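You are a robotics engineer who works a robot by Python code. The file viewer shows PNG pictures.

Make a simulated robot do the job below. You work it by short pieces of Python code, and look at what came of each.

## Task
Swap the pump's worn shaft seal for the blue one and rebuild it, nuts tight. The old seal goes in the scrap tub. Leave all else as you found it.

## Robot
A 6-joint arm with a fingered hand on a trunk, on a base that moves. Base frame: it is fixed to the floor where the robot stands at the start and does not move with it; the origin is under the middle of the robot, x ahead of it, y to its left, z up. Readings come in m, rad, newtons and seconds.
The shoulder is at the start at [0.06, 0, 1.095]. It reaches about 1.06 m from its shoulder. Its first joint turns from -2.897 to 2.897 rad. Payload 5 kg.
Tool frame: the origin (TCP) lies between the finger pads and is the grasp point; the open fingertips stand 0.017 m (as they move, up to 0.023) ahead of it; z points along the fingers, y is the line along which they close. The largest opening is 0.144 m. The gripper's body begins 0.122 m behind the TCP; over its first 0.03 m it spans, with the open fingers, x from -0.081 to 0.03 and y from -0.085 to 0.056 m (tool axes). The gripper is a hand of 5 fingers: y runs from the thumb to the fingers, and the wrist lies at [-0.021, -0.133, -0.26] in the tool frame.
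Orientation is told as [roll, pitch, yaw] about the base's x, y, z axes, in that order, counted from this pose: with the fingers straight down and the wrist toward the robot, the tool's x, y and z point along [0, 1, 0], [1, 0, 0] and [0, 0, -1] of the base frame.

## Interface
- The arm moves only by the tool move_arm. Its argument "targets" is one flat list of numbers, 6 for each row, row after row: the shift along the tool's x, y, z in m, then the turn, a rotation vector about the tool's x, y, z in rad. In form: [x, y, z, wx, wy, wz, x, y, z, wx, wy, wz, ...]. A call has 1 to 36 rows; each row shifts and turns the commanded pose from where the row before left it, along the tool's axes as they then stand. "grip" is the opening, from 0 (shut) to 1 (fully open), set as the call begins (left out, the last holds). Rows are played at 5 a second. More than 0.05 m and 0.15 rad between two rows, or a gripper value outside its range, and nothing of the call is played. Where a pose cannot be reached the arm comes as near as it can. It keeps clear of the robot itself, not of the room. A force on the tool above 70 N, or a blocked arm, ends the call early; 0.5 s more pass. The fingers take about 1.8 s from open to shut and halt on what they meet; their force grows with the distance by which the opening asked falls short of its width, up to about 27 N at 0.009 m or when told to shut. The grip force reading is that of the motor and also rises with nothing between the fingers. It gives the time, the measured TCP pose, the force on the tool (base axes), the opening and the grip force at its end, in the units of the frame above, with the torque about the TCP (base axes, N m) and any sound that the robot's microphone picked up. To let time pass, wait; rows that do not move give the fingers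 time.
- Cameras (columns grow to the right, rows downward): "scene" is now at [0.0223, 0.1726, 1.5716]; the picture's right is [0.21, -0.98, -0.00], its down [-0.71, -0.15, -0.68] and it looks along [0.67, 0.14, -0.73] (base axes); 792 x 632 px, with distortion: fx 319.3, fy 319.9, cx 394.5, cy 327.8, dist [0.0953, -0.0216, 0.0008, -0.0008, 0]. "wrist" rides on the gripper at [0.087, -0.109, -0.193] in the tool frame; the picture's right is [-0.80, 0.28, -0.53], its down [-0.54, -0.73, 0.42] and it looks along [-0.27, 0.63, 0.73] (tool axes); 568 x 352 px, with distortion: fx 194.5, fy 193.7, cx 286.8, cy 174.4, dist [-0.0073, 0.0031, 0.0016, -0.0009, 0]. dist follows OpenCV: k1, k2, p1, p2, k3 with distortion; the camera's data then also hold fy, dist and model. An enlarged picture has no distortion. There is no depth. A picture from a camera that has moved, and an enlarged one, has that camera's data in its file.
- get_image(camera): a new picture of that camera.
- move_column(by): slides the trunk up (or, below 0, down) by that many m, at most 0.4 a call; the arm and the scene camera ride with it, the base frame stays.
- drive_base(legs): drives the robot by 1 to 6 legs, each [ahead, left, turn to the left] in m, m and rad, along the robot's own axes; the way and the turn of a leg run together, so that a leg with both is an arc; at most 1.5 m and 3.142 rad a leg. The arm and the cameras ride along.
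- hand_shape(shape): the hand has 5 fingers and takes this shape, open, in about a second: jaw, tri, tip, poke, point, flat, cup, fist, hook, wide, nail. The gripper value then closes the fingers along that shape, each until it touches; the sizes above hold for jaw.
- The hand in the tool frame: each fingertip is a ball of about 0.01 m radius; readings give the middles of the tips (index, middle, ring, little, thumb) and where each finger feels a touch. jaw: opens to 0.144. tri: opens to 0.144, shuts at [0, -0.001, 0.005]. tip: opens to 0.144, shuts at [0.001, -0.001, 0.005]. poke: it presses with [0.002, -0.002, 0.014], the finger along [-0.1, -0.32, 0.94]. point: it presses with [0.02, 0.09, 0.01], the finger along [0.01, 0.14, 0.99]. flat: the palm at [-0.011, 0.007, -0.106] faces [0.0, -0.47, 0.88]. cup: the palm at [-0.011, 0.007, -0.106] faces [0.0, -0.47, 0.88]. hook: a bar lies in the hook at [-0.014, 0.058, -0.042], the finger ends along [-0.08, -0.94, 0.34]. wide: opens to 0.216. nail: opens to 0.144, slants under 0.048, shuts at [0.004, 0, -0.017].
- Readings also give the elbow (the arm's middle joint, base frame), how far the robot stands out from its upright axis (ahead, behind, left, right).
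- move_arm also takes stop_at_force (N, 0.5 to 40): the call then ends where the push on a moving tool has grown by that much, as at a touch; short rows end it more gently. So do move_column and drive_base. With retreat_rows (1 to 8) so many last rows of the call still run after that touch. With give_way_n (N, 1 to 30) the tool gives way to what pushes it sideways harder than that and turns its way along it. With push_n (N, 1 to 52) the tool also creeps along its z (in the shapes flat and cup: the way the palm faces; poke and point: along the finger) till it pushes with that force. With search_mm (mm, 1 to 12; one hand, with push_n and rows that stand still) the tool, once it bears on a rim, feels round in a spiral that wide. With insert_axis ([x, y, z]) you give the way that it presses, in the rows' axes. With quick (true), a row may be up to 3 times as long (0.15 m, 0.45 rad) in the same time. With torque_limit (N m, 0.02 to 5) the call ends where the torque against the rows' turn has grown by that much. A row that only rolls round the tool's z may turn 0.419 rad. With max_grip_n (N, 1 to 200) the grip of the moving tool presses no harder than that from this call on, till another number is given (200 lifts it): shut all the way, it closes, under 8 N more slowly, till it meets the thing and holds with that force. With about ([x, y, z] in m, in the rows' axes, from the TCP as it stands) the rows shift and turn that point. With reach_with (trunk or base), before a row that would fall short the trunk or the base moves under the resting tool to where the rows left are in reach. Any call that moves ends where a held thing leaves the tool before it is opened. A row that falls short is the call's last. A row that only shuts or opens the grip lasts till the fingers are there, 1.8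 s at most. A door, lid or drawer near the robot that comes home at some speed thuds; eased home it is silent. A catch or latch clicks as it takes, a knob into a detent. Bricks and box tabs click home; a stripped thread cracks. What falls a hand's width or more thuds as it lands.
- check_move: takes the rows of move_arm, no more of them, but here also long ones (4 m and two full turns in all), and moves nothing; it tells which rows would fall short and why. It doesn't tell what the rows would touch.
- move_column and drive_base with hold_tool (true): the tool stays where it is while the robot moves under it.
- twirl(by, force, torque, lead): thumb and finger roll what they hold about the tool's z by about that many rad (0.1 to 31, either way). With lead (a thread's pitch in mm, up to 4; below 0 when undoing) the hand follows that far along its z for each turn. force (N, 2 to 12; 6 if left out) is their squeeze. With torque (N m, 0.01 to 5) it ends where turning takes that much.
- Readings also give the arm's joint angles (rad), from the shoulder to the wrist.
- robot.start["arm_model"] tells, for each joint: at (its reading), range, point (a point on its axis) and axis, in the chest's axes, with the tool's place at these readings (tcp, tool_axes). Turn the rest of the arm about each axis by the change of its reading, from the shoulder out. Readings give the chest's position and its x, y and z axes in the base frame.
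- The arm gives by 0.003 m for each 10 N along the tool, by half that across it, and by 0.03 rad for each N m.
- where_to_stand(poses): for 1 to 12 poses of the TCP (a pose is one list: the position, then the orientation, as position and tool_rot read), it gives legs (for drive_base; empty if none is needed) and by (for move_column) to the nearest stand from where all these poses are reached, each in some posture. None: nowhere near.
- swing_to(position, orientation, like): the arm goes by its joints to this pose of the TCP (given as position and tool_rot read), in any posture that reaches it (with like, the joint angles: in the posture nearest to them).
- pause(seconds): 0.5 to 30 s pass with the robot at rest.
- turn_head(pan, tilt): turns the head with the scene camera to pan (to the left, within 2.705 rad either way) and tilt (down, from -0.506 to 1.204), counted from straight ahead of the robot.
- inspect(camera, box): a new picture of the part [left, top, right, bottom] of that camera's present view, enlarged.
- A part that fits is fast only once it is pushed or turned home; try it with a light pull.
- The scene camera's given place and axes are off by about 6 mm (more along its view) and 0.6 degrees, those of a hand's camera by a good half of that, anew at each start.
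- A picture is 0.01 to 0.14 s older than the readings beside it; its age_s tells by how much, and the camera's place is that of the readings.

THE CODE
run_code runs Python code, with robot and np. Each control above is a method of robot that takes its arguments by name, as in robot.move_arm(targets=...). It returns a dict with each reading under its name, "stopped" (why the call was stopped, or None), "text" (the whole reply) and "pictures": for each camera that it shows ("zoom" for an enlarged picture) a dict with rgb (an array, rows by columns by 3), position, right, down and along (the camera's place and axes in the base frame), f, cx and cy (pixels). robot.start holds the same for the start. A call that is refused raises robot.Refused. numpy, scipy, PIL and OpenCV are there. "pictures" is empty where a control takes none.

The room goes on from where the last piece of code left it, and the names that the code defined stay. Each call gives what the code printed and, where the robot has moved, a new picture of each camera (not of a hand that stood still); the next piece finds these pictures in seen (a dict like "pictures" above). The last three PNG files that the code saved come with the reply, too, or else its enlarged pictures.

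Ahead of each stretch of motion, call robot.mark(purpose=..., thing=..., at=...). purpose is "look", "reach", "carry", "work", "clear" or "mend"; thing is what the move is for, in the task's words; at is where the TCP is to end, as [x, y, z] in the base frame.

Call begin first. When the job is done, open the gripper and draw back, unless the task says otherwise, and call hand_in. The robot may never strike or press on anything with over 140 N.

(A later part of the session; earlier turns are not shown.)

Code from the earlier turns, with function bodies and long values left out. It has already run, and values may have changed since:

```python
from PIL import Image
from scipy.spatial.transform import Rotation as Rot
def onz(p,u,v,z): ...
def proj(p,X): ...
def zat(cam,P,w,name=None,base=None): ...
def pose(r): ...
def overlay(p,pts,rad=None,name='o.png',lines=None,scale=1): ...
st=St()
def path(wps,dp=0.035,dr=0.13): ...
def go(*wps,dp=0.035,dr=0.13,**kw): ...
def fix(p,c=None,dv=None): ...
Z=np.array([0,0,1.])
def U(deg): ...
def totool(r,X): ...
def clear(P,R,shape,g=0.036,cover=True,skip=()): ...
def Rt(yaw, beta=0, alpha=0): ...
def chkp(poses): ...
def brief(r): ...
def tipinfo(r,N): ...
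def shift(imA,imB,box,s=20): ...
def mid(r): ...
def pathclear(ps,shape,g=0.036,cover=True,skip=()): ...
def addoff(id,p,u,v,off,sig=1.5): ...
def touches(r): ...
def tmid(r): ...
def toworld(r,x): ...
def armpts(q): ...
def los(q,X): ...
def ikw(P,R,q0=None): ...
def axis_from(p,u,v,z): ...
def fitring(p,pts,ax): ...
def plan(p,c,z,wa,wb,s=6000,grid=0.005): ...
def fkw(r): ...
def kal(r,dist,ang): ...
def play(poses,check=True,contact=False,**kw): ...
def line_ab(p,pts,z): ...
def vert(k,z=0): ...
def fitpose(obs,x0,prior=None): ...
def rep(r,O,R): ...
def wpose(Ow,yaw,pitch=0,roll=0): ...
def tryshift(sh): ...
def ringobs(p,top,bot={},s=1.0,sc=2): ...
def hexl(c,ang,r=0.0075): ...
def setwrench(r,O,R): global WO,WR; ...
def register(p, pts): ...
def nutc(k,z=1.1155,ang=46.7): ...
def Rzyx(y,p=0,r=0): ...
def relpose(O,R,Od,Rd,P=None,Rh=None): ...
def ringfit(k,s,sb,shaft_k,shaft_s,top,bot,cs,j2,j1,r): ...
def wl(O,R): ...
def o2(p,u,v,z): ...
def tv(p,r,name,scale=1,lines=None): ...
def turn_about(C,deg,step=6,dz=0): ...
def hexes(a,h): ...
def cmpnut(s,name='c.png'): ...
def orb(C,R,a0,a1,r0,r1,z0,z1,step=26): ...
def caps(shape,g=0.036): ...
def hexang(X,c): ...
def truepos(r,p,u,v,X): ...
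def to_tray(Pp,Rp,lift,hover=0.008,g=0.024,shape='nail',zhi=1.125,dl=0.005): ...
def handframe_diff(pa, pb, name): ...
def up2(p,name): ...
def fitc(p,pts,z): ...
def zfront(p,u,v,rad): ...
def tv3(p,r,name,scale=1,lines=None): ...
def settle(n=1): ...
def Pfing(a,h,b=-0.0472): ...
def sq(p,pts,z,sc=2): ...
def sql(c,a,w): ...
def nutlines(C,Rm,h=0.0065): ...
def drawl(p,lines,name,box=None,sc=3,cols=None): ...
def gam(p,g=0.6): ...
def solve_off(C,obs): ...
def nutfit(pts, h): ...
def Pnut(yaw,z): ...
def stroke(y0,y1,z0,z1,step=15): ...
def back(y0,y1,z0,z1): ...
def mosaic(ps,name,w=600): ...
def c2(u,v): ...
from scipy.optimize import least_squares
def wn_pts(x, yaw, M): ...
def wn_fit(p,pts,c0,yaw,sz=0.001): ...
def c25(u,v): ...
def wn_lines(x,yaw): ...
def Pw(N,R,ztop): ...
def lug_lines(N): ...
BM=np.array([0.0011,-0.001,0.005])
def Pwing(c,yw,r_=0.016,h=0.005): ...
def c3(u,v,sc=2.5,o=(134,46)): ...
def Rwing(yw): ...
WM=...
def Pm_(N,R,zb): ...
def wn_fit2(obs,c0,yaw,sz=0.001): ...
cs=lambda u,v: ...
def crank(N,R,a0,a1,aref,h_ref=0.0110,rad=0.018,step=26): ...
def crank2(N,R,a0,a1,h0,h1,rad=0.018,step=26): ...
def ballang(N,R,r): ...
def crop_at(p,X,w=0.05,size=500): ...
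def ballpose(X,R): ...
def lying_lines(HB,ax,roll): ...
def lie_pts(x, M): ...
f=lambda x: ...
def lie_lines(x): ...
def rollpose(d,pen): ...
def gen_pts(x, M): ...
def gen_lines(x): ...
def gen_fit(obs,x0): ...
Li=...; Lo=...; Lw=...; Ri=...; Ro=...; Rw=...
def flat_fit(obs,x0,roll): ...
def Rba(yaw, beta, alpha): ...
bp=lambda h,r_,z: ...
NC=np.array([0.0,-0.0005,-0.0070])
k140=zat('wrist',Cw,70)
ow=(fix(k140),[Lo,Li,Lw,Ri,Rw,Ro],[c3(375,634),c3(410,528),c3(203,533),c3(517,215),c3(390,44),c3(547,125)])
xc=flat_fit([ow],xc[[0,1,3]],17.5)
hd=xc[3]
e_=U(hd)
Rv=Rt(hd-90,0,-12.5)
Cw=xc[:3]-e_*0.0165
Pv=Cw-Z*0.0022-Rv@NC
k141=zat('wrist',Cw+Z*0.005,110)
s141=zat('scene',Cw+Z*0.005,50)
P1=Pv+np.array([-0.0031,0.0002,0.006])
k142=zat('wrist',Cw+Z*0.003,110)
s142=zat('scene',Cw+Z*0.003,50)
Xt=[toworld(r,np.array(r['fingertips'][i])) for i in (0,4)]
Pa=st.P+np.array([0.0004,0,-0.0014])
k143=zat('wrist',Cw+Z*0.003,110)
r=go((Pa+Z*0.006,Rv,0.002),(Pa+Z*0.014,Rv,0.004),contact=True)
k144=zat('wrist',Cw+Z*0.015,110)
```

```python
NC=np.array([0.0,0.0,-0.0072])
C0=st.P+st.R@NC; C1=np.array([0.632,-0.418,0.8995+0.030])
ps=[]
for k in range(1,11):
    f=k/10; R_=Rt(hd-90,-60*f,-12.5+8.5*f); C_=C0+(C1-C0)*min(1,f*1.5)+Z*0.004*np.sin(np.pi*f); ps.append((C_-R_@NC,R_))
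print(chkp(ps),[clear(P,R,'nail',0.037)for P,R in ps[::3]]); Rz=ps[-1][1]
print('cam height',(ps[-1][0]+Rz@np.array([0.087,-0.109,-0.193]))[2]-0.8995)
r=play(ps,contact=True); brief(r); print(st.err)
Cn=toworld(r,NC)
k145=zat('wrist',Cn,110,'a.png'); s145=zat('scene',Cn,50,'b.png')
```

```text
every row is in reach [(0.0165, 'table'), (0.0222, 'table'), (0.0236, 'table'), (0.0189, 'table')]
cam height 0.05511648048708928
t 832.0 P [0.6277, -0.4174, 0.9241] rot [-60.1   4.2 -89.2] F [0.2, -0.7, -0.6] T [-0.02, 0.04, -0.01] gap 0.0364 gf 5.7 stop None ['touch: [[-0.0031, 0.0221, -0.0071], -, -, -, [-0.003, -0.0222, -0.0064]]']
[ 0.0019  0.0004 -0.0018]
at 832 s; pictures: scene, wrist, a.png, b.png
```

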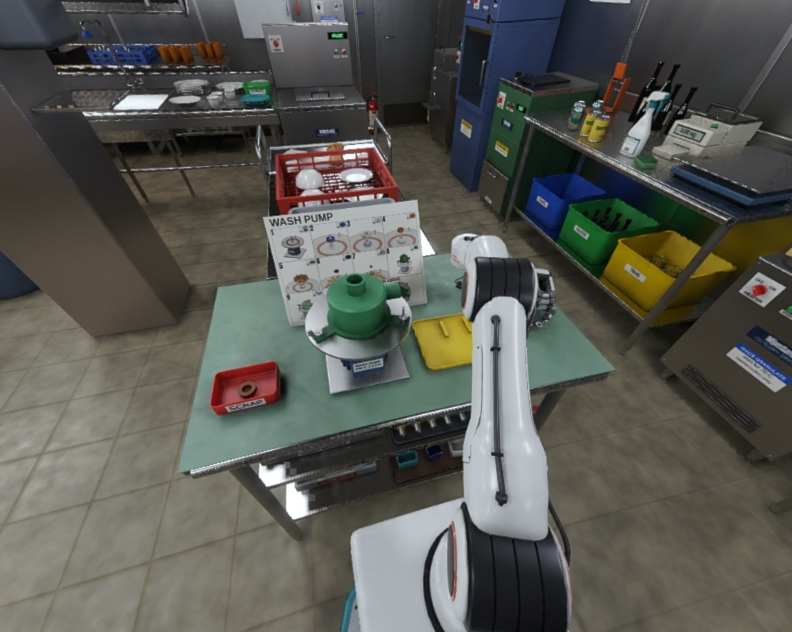

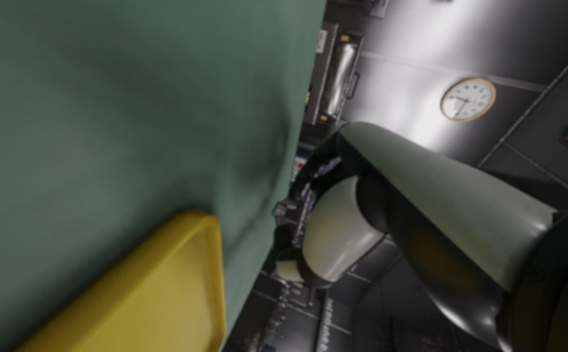

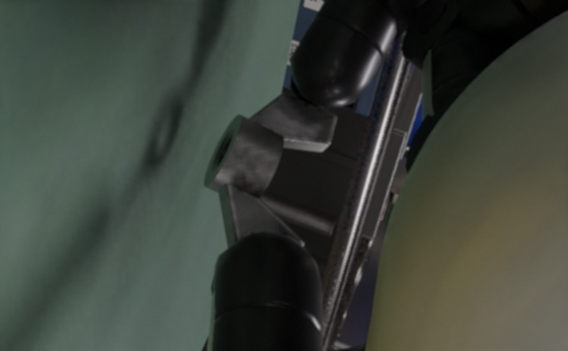

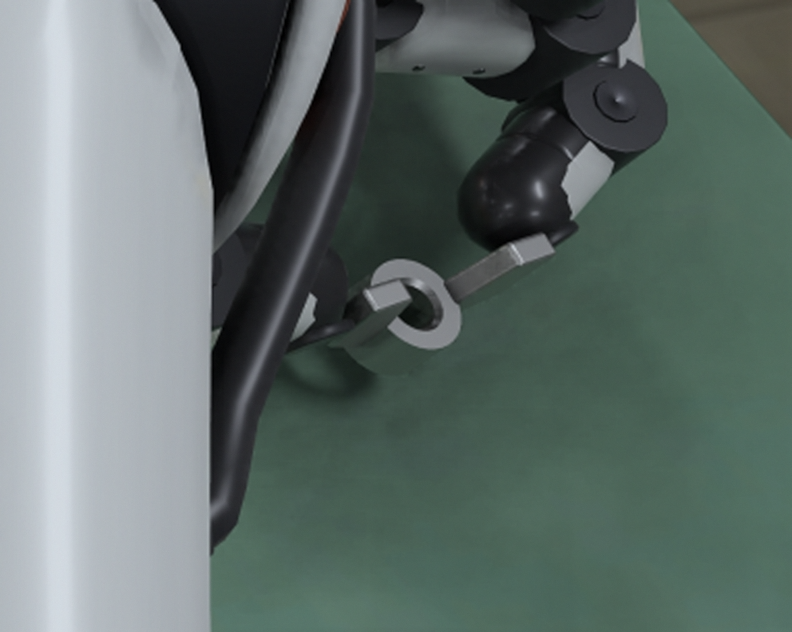

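```python
brief(st.r); print(st.P, st.err)
NC=toworld(st.r,[0,0,-0.0072]); print(NC)
k=zat('wrist',NC,120); s_=zat('scene',NC,80)
Image.fromarray(gam(k,0.7)['rgb']).resize((1136,704),Image.BICUBIC).save('a.png'); Image.fromarray(gam(s_,0.7)['rgb']).save('b.png')
w=robot.get_image(camera='wrist')['pictures']['wrist']; Image.fromarray(gam(w,0.7)['rgb']).resize((1136,704),Image.BICUBIC).save('c.png')
print(WM, fix(k)['position'])
```

```text
t 832.0 P [0.6277, -0.4174, 0.9241] rot [-60.1   4.2 -89.2] F [0.2, -0.7, -0.6] T [-0.02, 0.04, -0.01] gap 0.0364 gf 5.7 stop None ['touch: [[-0.0031, 0.0221, -0.0071], -, -, -, [-0.003, -0.0222, -0.0064]]']
[ 0.6258 -0.4178  0.9259] [ 0.0019  0.0004 -0.0018]
[ 0.6339 -0.4176  0.9277]
[[ 0.0216  0.0022  0.013 ]
 [ 0.0133  0.0022  0.013 ]
 [ 0.0133 -0.0022  0.013 ]
 [ 0.0216 -0.0022  0.013 ]
 [-0.0133  0.0022  0.013 ]
 [-0.0133 -0.0022  0.013 ]
 [-0.0216  0.0022  0.013 ]
 [-0.0216 -0.0022  0.013 ]
 [ 0.      0.      0.    ]
 [ 0.0216 -0.0022 -0.0014]] [ 0.8355 -0.307   0.9534]
at 832 s; pictures: a.png, b.png, c.png
```

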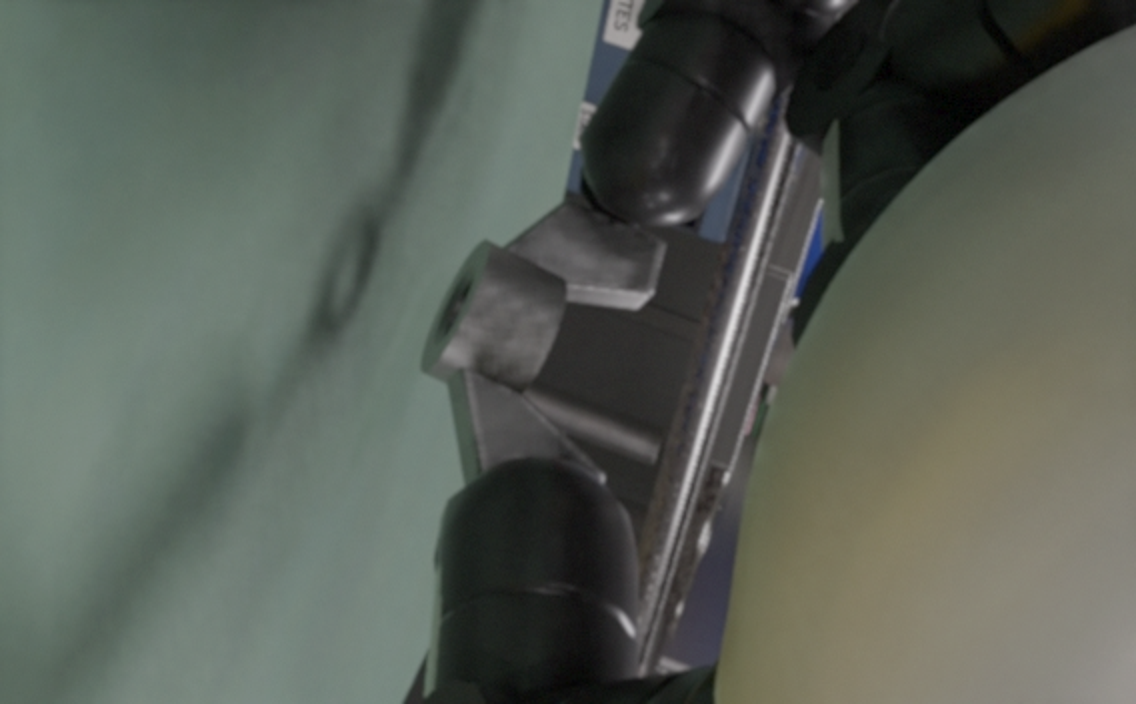

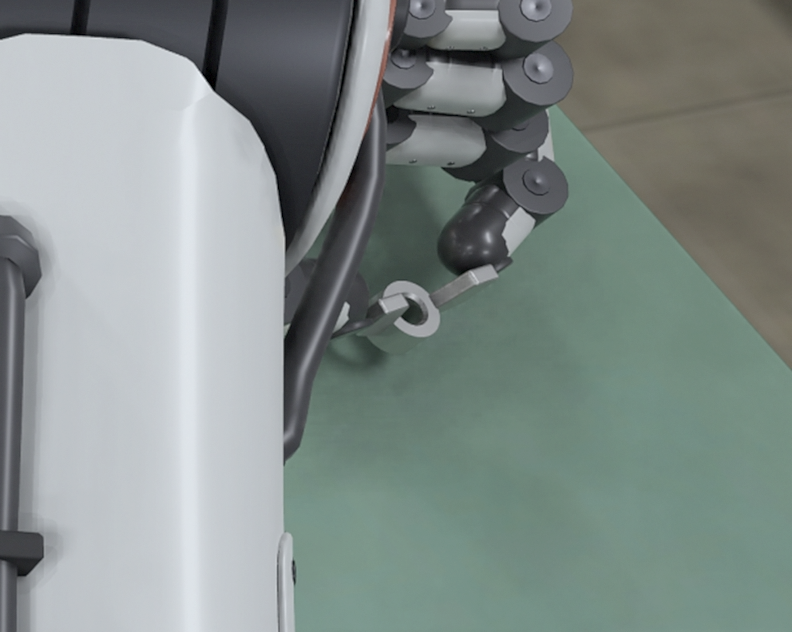

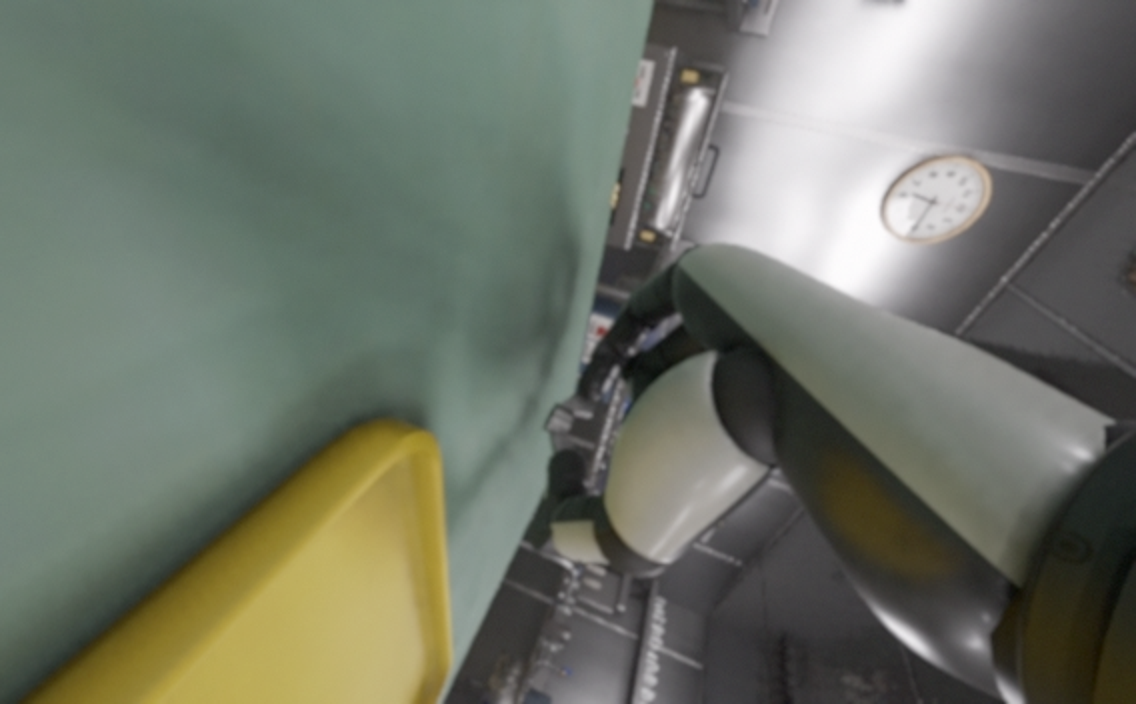

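```python
kk=fix(k); ss=fix(s_)
def npose(x,M): return x[:3]+np.atleast_2d(M)@Rot.from_rotvec(x[3:]).as_matrix().T
# nut frame: x along the wings (toward index = -y world), z up, origin hub top
Ms=np.array([[0,0,0],[.0216,0,.013],[.0133,0,.013],[-.0133,0,.013],[-.0216,0,.013]]); us=np.array([[413,308],[492,271],[473,278],[403,299],[383,305]])
Mw=np.array([[0,0,-.011],[.0133,0,.013],[-.0133,0,.013],[.0216,0,.013]]); uw=np.array([[455,307],[646,299],[603,479],[660,245]])/2
f=lambda x: np.r_[((proj(ss,npose(x,Ms))-us)/3).ravel(),((proj(kk,npose(x,Mw))-uw)/2).ravel()]
s=least_squares(f,np.r_[NC,Rot.from_euler('z',-90,degrees=True).as_rotvec()],x_scale=[.001]*3+[.02]*3); xN=s.x
Rn=Rot.from_rotvec(xN[3:]).as_matrix(); print(xN[:3].round(4),'axis',Rn[:,2].round(3),'tilt',np.degrees(np.arccos(Rn[2,2])).round(1),'wings',Rn[:,0].round(3),s.fun.round(1))
th=np.linspace(0,2*np.pi,33); foot=npose(xN,np.c_[.0088*np.cos(th),.0088*np.sin(th),-.011+0*th]); print('foot low',foot[np.argmin(foot[:,2])].round(4))
C=caps('nail',0.036); X=C[:,:3]@pose(st.r)[1].T+pose(st.r)[0]; i=np.argsort(X[:,2]-C[:,3])[:6]; print(np.c_[X[i],C[i,3],X[i,2]-C[i,3]-0.8995].round(3))
```

```text
[ 0.6356 -0.4162  0.9228] axis [-0.35  -0.105  0.931] tilt 21.4 wings [-0.035 -0.992 -0.125] [-0.9  0.2  0.7 -0.3  0.1 -0.5  0.6 -0.5  0.1 -0.3 -0.6 -0.3  0.2 -0.3 -0.2  0.5 -0.2  0.3]
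foot low [ 0.6317 -0.4178  0.9094]
[[ 0.656 -0.471  0.929  0.012  0.017]
 [ 0.656 -0.471  0.929  0.012  0.017]
 [ 0.653 -0.465  0.929  0.012  0.017]
 [ 0.651 -0.46   0.928  0.011  0.017]
 [ 0.648 -0.455  0.928  0.011  0.017]
 [ 0.646 -0.45   0.928  0.011  0.017]]
at 832 s; pictures: none, as the robot has not moved
```

```python
P0_=st.P.copy()
robot.mark(purpose='mend',thing='fallen wing nut',at=[float(x) for x in P0_-Z*0.011])
r=go((P0_-Z*0.007,None,0.0035),(P0_-Z*0.0115,None,0.0012),stop_at_force=1.8,contact=True); brief(r)
NC=toworld(st.r,[0,0,-0.0072]); print(NC)
k=zat('wrist',NC,120); s_=zat('scene',NC,80)
Image.fromarray(gam(k,0.7)['rgb']).resize((1136,704),Image.BICUBIC).save('a.png'); Image.fromarray(gam(s_,0.7)['rgb']).save('b.png')
```

```text
t 834.0 P [0.6268, -0.418, 0.9162] rot [-60.1   4.2 -89.2] F [0.1, 0.7, 1.3] T [-0.03, -0.01, 0.01] gap 0.0364 gf 6.1 stop stopped in row 7: the force on the tool changed by as much as was asked; the commanded pose now lies on the row's line, as far along as the tool got ['touch: [[-0.0038, 0.0218, -0.0064], -, -, -, [-0.003, -0.0215, -0.0073]]', "stopped in row 7: the force on the tool changed by as much as was asked; the commanded pose now lies on the row's line, as far along as the tool got"]
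[ 0.633  -0.4182  0.9198]
at 834 s; pictures: scene, wrist, a.png, b.png
```

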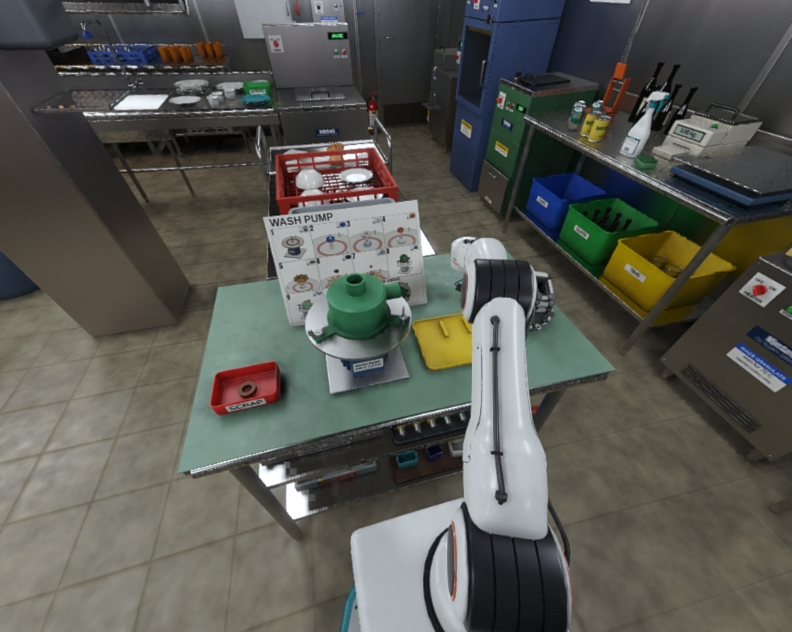

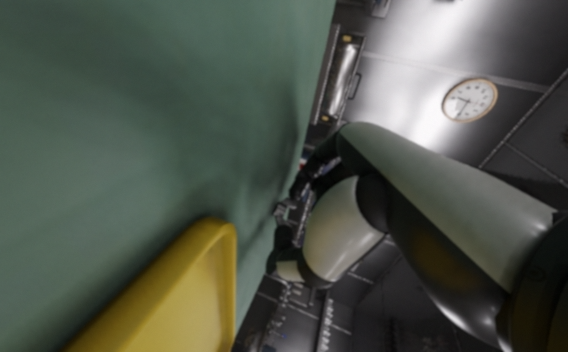

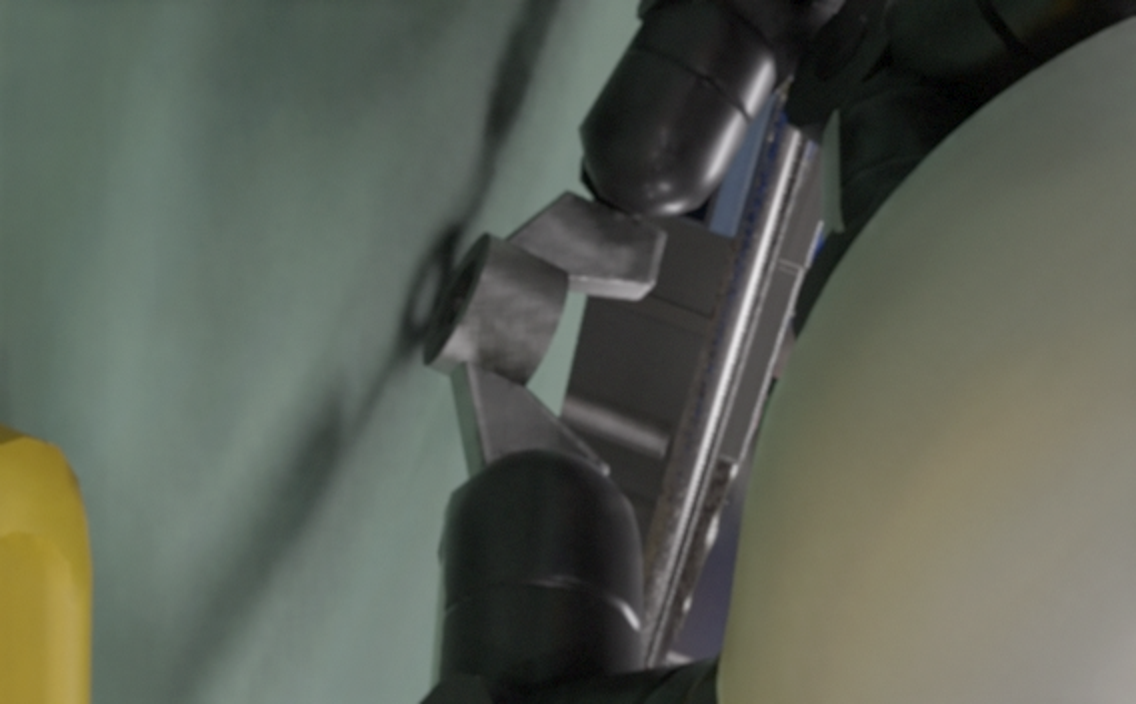

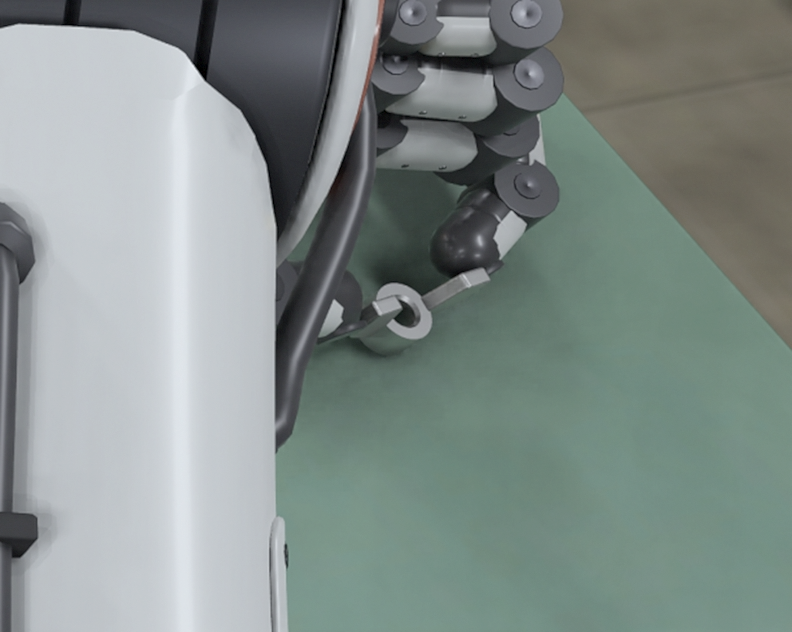

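```python
r=play([(st.P,st.R)]*3,grip=0.052/0.144,contact=True); brief(r)
k=zat('wrist',NC,120); s_=zat('scene',NC,80)
Image.fromarray(gam(k,0.7)['rgb']).resize((1136,704),Image.BICUBIC).save('a.png'); Image.fromarray(gam(s_,0.7)['rgb']).save('b.png')
```

```text
t 835.7 P [0.6267, -0.4181, 0.9162] rot [-60.1   4.2 -89.2] F [-0.5, 0.0, -0.5] T [0.03, 0.02, -0.01] gap 0.0522 gf 0.1 stop None ['mean force: [0.15, -0.12, 0.14]']
at 836 s; pictures: scene, wrist, a.png, b.png
```

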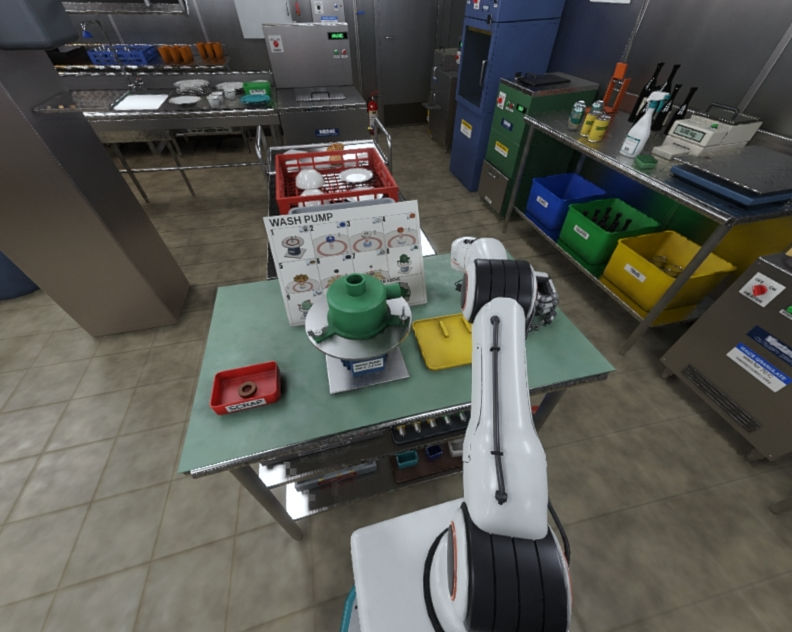

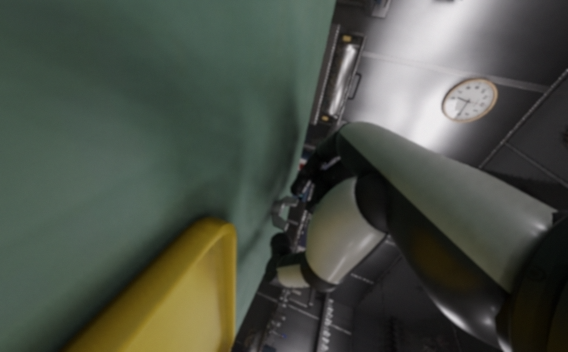

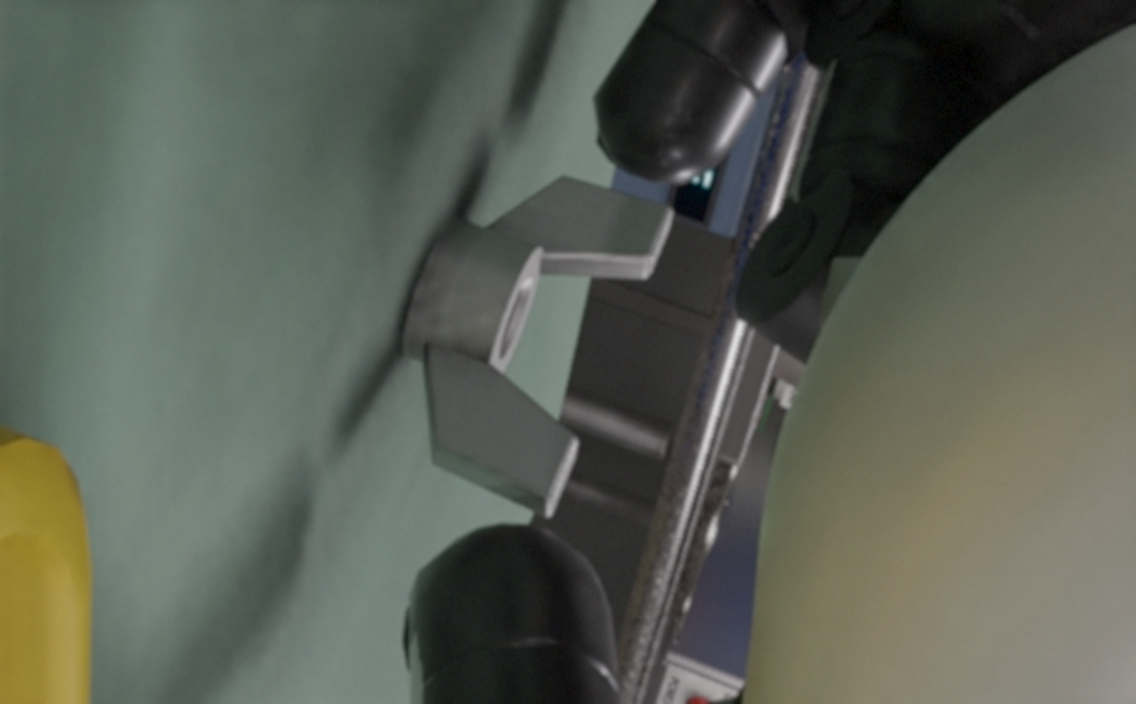

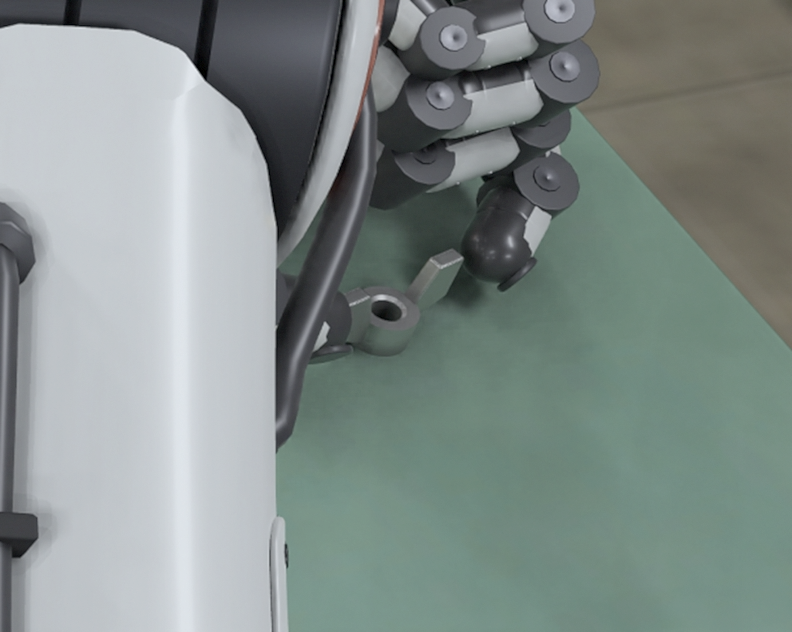

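```python
kk=fix(k); ss=fix(s_)
Ms=np.array([[0,0,0],[.0216,0,.013],[.0133,0,.013],[-.0133,0,.013]]); us=np.array([[386,310],[458,253],[437,261],[364,293]])
Mw=np.array([[0,0,0],[.0133,0,.013],[-.0133,0,.013],[.0216,0,.013],[-.0216,0,.013]]); uw=np.array([[517,311],[648,267],[573,439],[670,212],[549,514]])/2
f=lambda x: np.r_[((proj(ss,npose(x,Ms))-us)/3).ravel(),((proj(kk,npose(x,Mw))-uw)/2).ravel(),(Rot.from_rotvec(x[3:]).as_matrix()[:2,2])/0.005]
s=least_squares(f,xN,x_scale=[.001]*3+[.02]*3); xN=s.x
Rn=Rot.from_rotvec(xN[3:]).as_matrix(); print(xN[:3].round(4),'wings',np.degrees(np.arctan2(Rn[1,0],Rn[0,0])).round(1),s.fun.round(1))
yw=np.degrees(np.arctan2(Rn[1,0],Rn[0,0]))+90; c=np.r_[xN[:2],0.9105]; print(yw,c,BM)
Pg=Pwing(c,yw); Rg=Rwing(yw); print(Pg)
ps=path([(st.P+Z*0.035,None,0.012),(Pg+Z*0.085,Rg)]); print(len(ps),chkp(ps),pathclear(ps[3:],'nail',0.052))
```

```text
[ 0.6399 -0.4162  0.912 ] wings -91.2 [ 0.7 -1.5  0.4 -1.1  0.1 -0.7  0.8 -1.3 -1.6  0.8 -0.2 -0.6 -0.   1.7 -0.4  0.4 -0.5 -1.4 -0.  -0. ]
-1.2295438303623172 [ 0.6399 -0.4162  0.9105] [ 0.0011 -0.001   0.005 ]
[ 0.6401 -0.4334  0.9206]
17 every row is in reach (0.0468, 'table')
at 836 s; pictures: scene, wrist
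```

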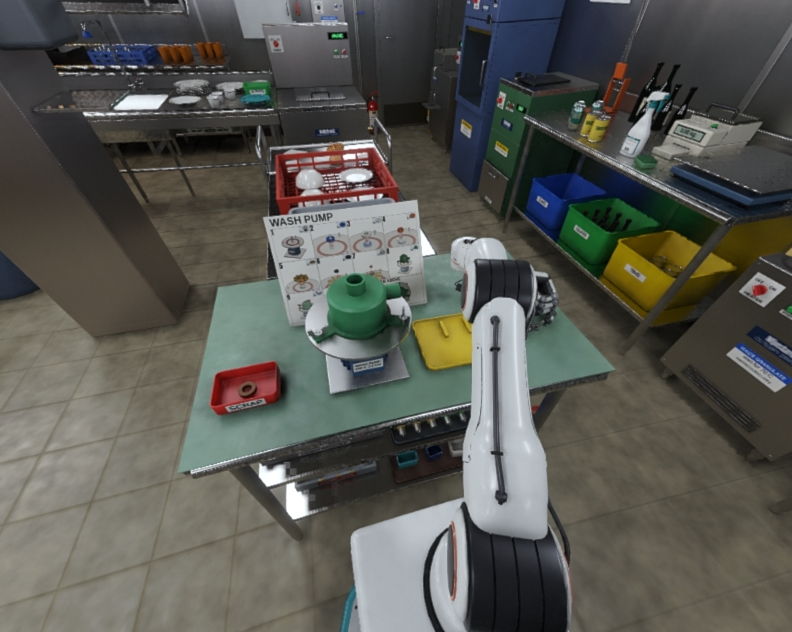

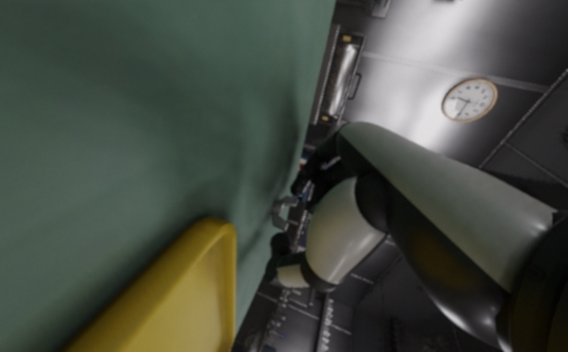

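```python
robot.mark(purpose='reach',thing='third wing nut',at=[float(x) for x in Pg])
ps=path([(st.P+Z*0.030,None,0.010),(Pg+Z*0.07,Rg)])
r=play(ps,grip=0.07/0.144); brief(r)
r=robot.hand_shape(shape='tip'); st.r=r
r=go((Pg+Z*0.026,Rg,0.007),grip=0.024/0.144); brief(r)
k=zat('wrist',c,110); drawl(gam(fix(k),0.7),wn_lines(np.r_[c,0,0,0],yw),'a.png',(134,46,434,306),sc=2.5)
s_=zat('scene',c,70); drawl(gam(fix(s_),0.7),wn_lines(np.r_[c,0,0,0],yw),'b.png',(246,166,546,466),sc=2)
```

```text
t 839.9 P [0.6402, -0.4349, 0.9901] rot [ 0.2 -4.3 -4.6] F [0.9, -0.3, 0.4] T [-0.01, 0.02, -0.02] gap 0.0706 gf 0.0 stop None []
t 843.5 P [0.6431, -0.4321, 0.9472] rot [ 0.3 -4.3 -4.7] F [-0.7, -0.2, -0.2] T [-0.03, 0.01, 0.01] gap 0.0239 gf 0.1 stop None []
at 844 s; pictures: scene, wrist, a.png, b.png
```

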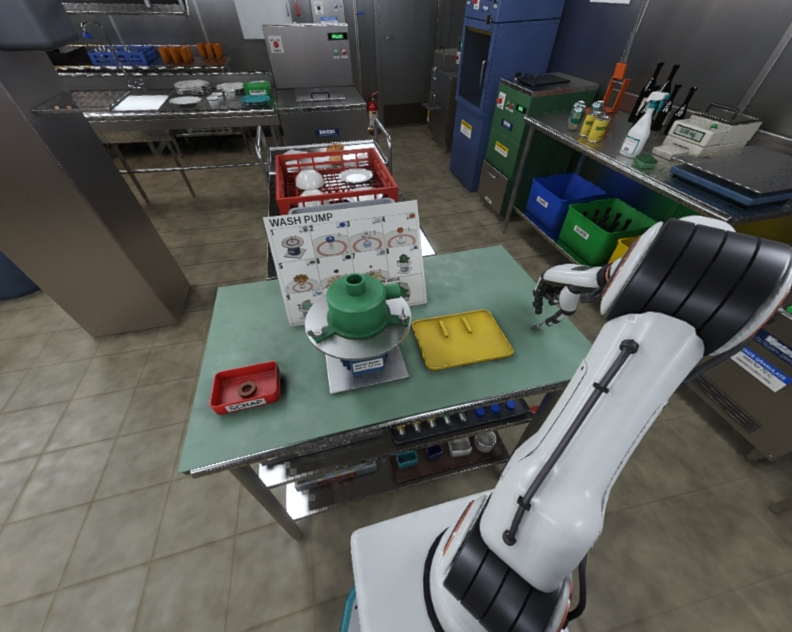

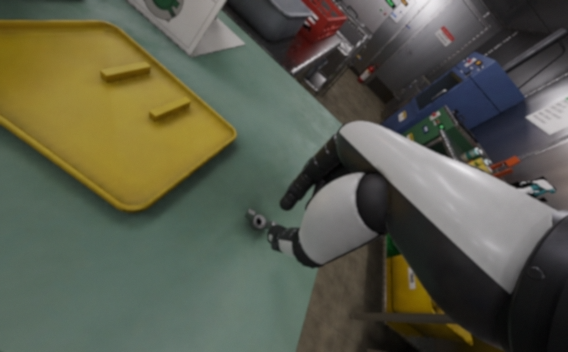

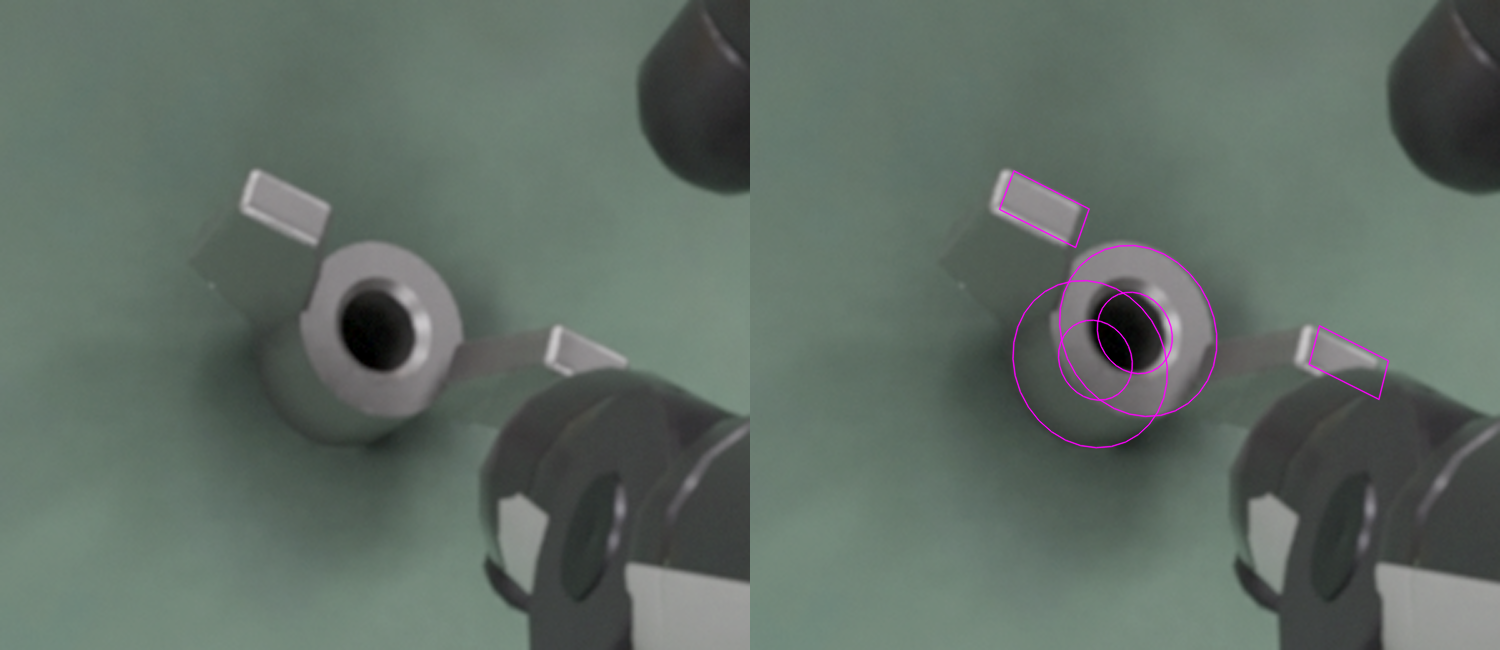

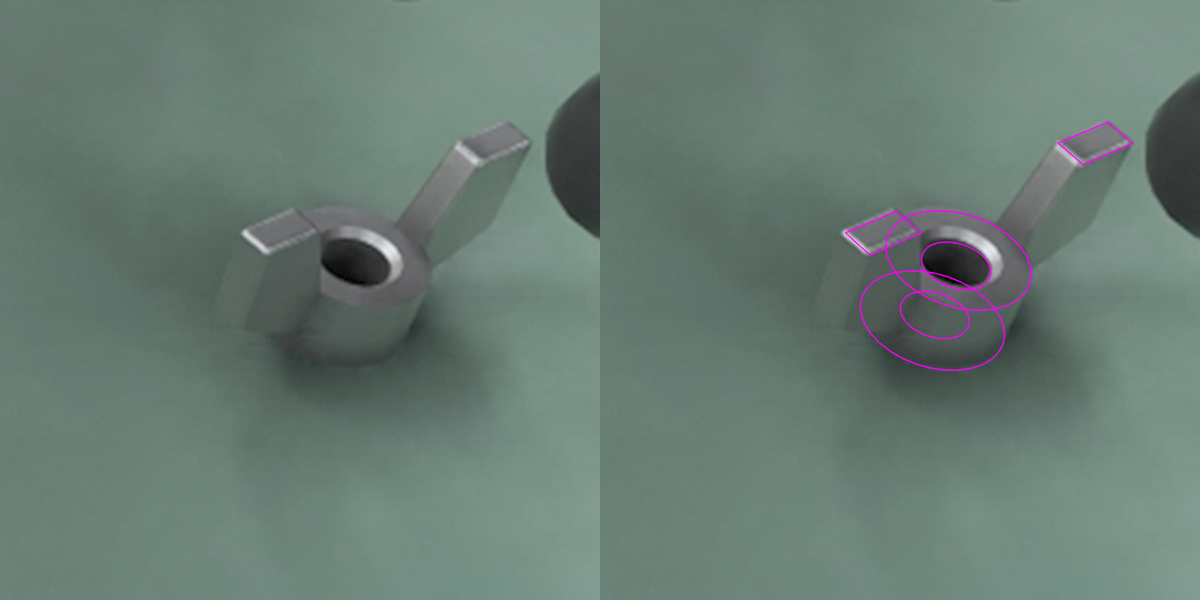

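```python
kk=fix(k); c1=onz(kk,*c3(382,328),0.9105); w1=onz(kk,*c3(285,207),0.9235); print(c1,w1, st.P, st.err)
c=c1.copy(); Pg=Pwing(c,yw); print(Pg)
e=pose(st.r)[0]-st.P
r=go((Pg+Z*0.013-e,Rg,0.007),(Pg-e,Rg,0.0045),contact=True,stop_at_force=4); brief(r); print((pose(r)[0]-Pg).round(4))
k=zat('wrist',c,110); drawl(gam(fix(k),0.7),wn_lines(np.r_[c,0,0,0],yw),'a.png',(134,46,434,306),sc=2.5)
s_=zat('scene',c,70); drawl(gam(fix(s_),0.7),wn_lines(np.r_[c,0,0,0],yw),'b.png',(246,166,546,466),sc=2)
```

```text
[ 0.6397 -0.4155  0.9105] [ 0.64   -0.3979  0.9235] [ 0.6418 -0.4326  0.9469] [0.003  0.0013 0.0006]
[ 0.6398 -0.4326  0.9206]
t 845.1 P [0.6376, -0.4337, 0.9202] rot [-0.2 -4.5 -4.6] F [-0.6, -0.1, -0.3] T [-0.03, -0.01, -0.04] gap 0.0231 gf 0.1 stop None []
[-0.0022 -0.0011 -0.0004]
at 845 s; pictures: scene, wrist, a.png, b.png
```

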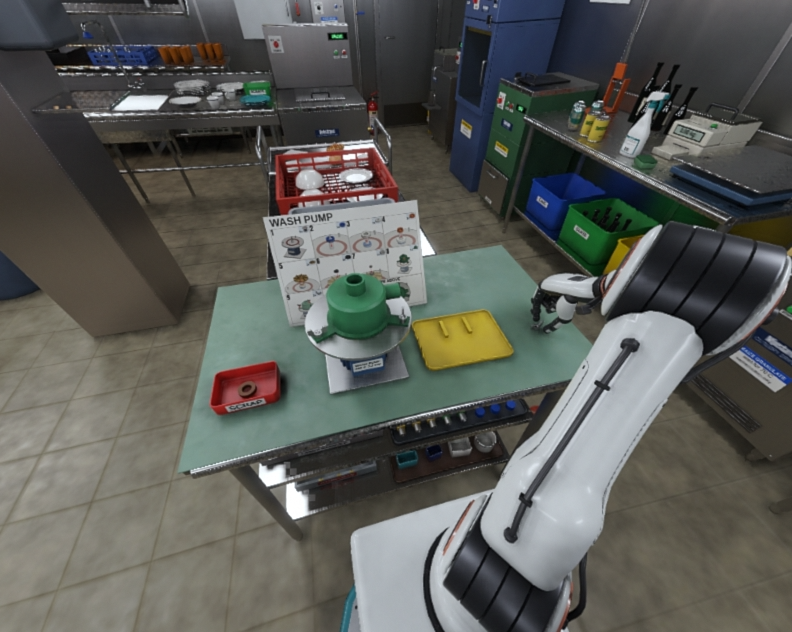

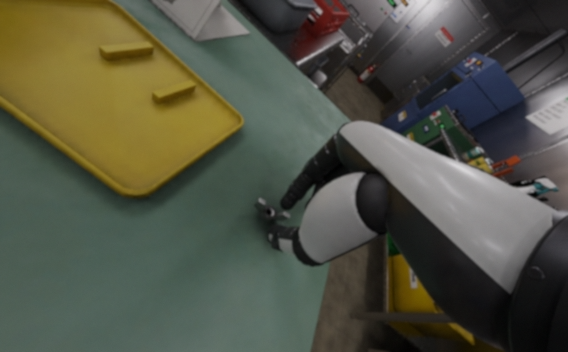

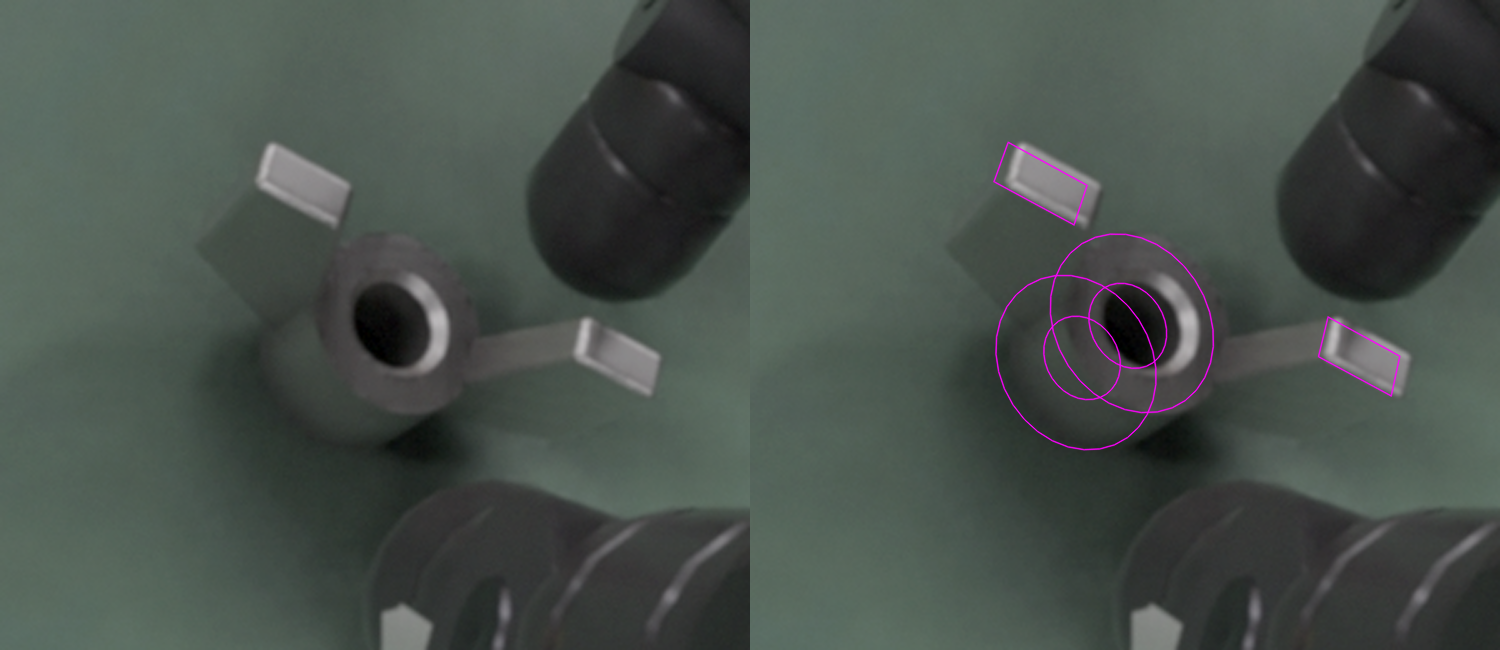

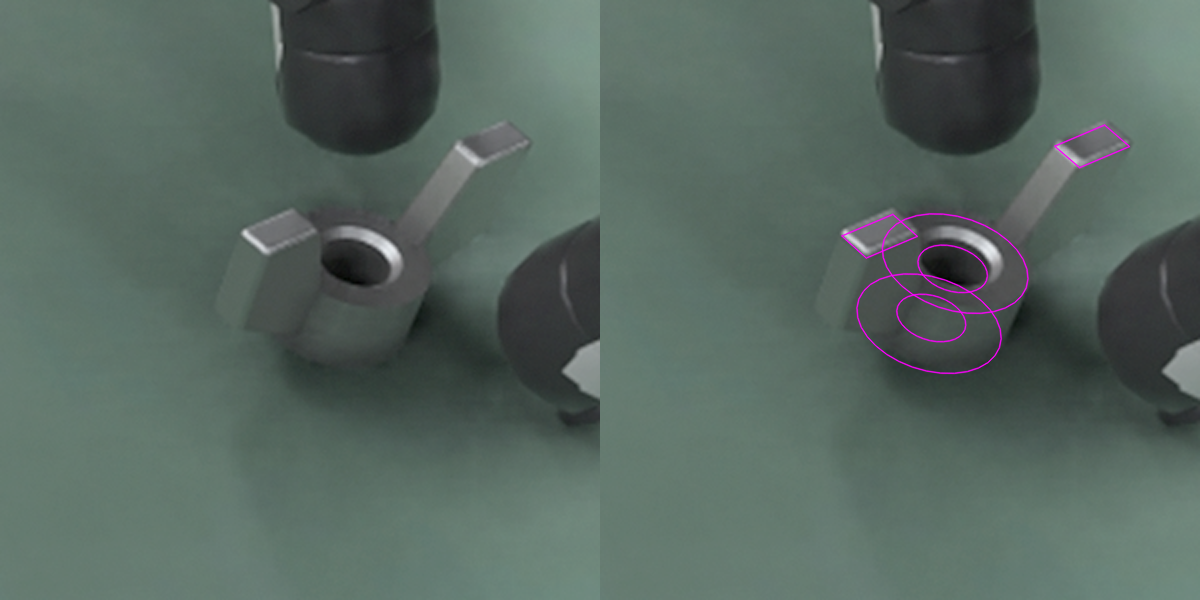

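```python
kk=fix(k); c1=onz(kk,*c3(398,324),0.9105); print(c1)
d=Pwing(c1,yw)-pose(r)[0]; print(d.round(4)); d[2]=0.0002
P1=st.P+d
r=play([(st.P+d*0.5,Rg)]+[(P1,Rg)]*6,grip=0.0,max_grip_n=10,contact=True); brief(r)
k=zat('wrist',c,110); drawl(gam(fix(k),0.7),wn_lines(np.r_[c1,0,0,0],yw),'a.png',(134,46,434,306),sc=2.5)
s_=zat('scene',c,70); drawl(gam(fix(s_),0.7),wn_lines(np.r_[c,0,0,0],yw),'b.png',(246,166,546,466),sc=2)
```

```text
[ 0.6402 -0.417   0.9105]
[ 0.0027 -0.0005  0.0004]
t 847.0 P [0.6402, -0.4338, 0.9228] rot [-0.2 -4.5 -4.6] F [0.7, -0.2, 0.6] T [-0.05, 0.01, -0.03] gap 0.0014 gf 10.4 stop None ['mean force: [-0.05, -0.32, 0.19]', 'touch: [[0.0013, 0.0021, 0.0049], -, -, -, [0.0009, -0.0032, 0.0042]]']
at 847 s; pictures: scene, wrist, a.png, b.png
```

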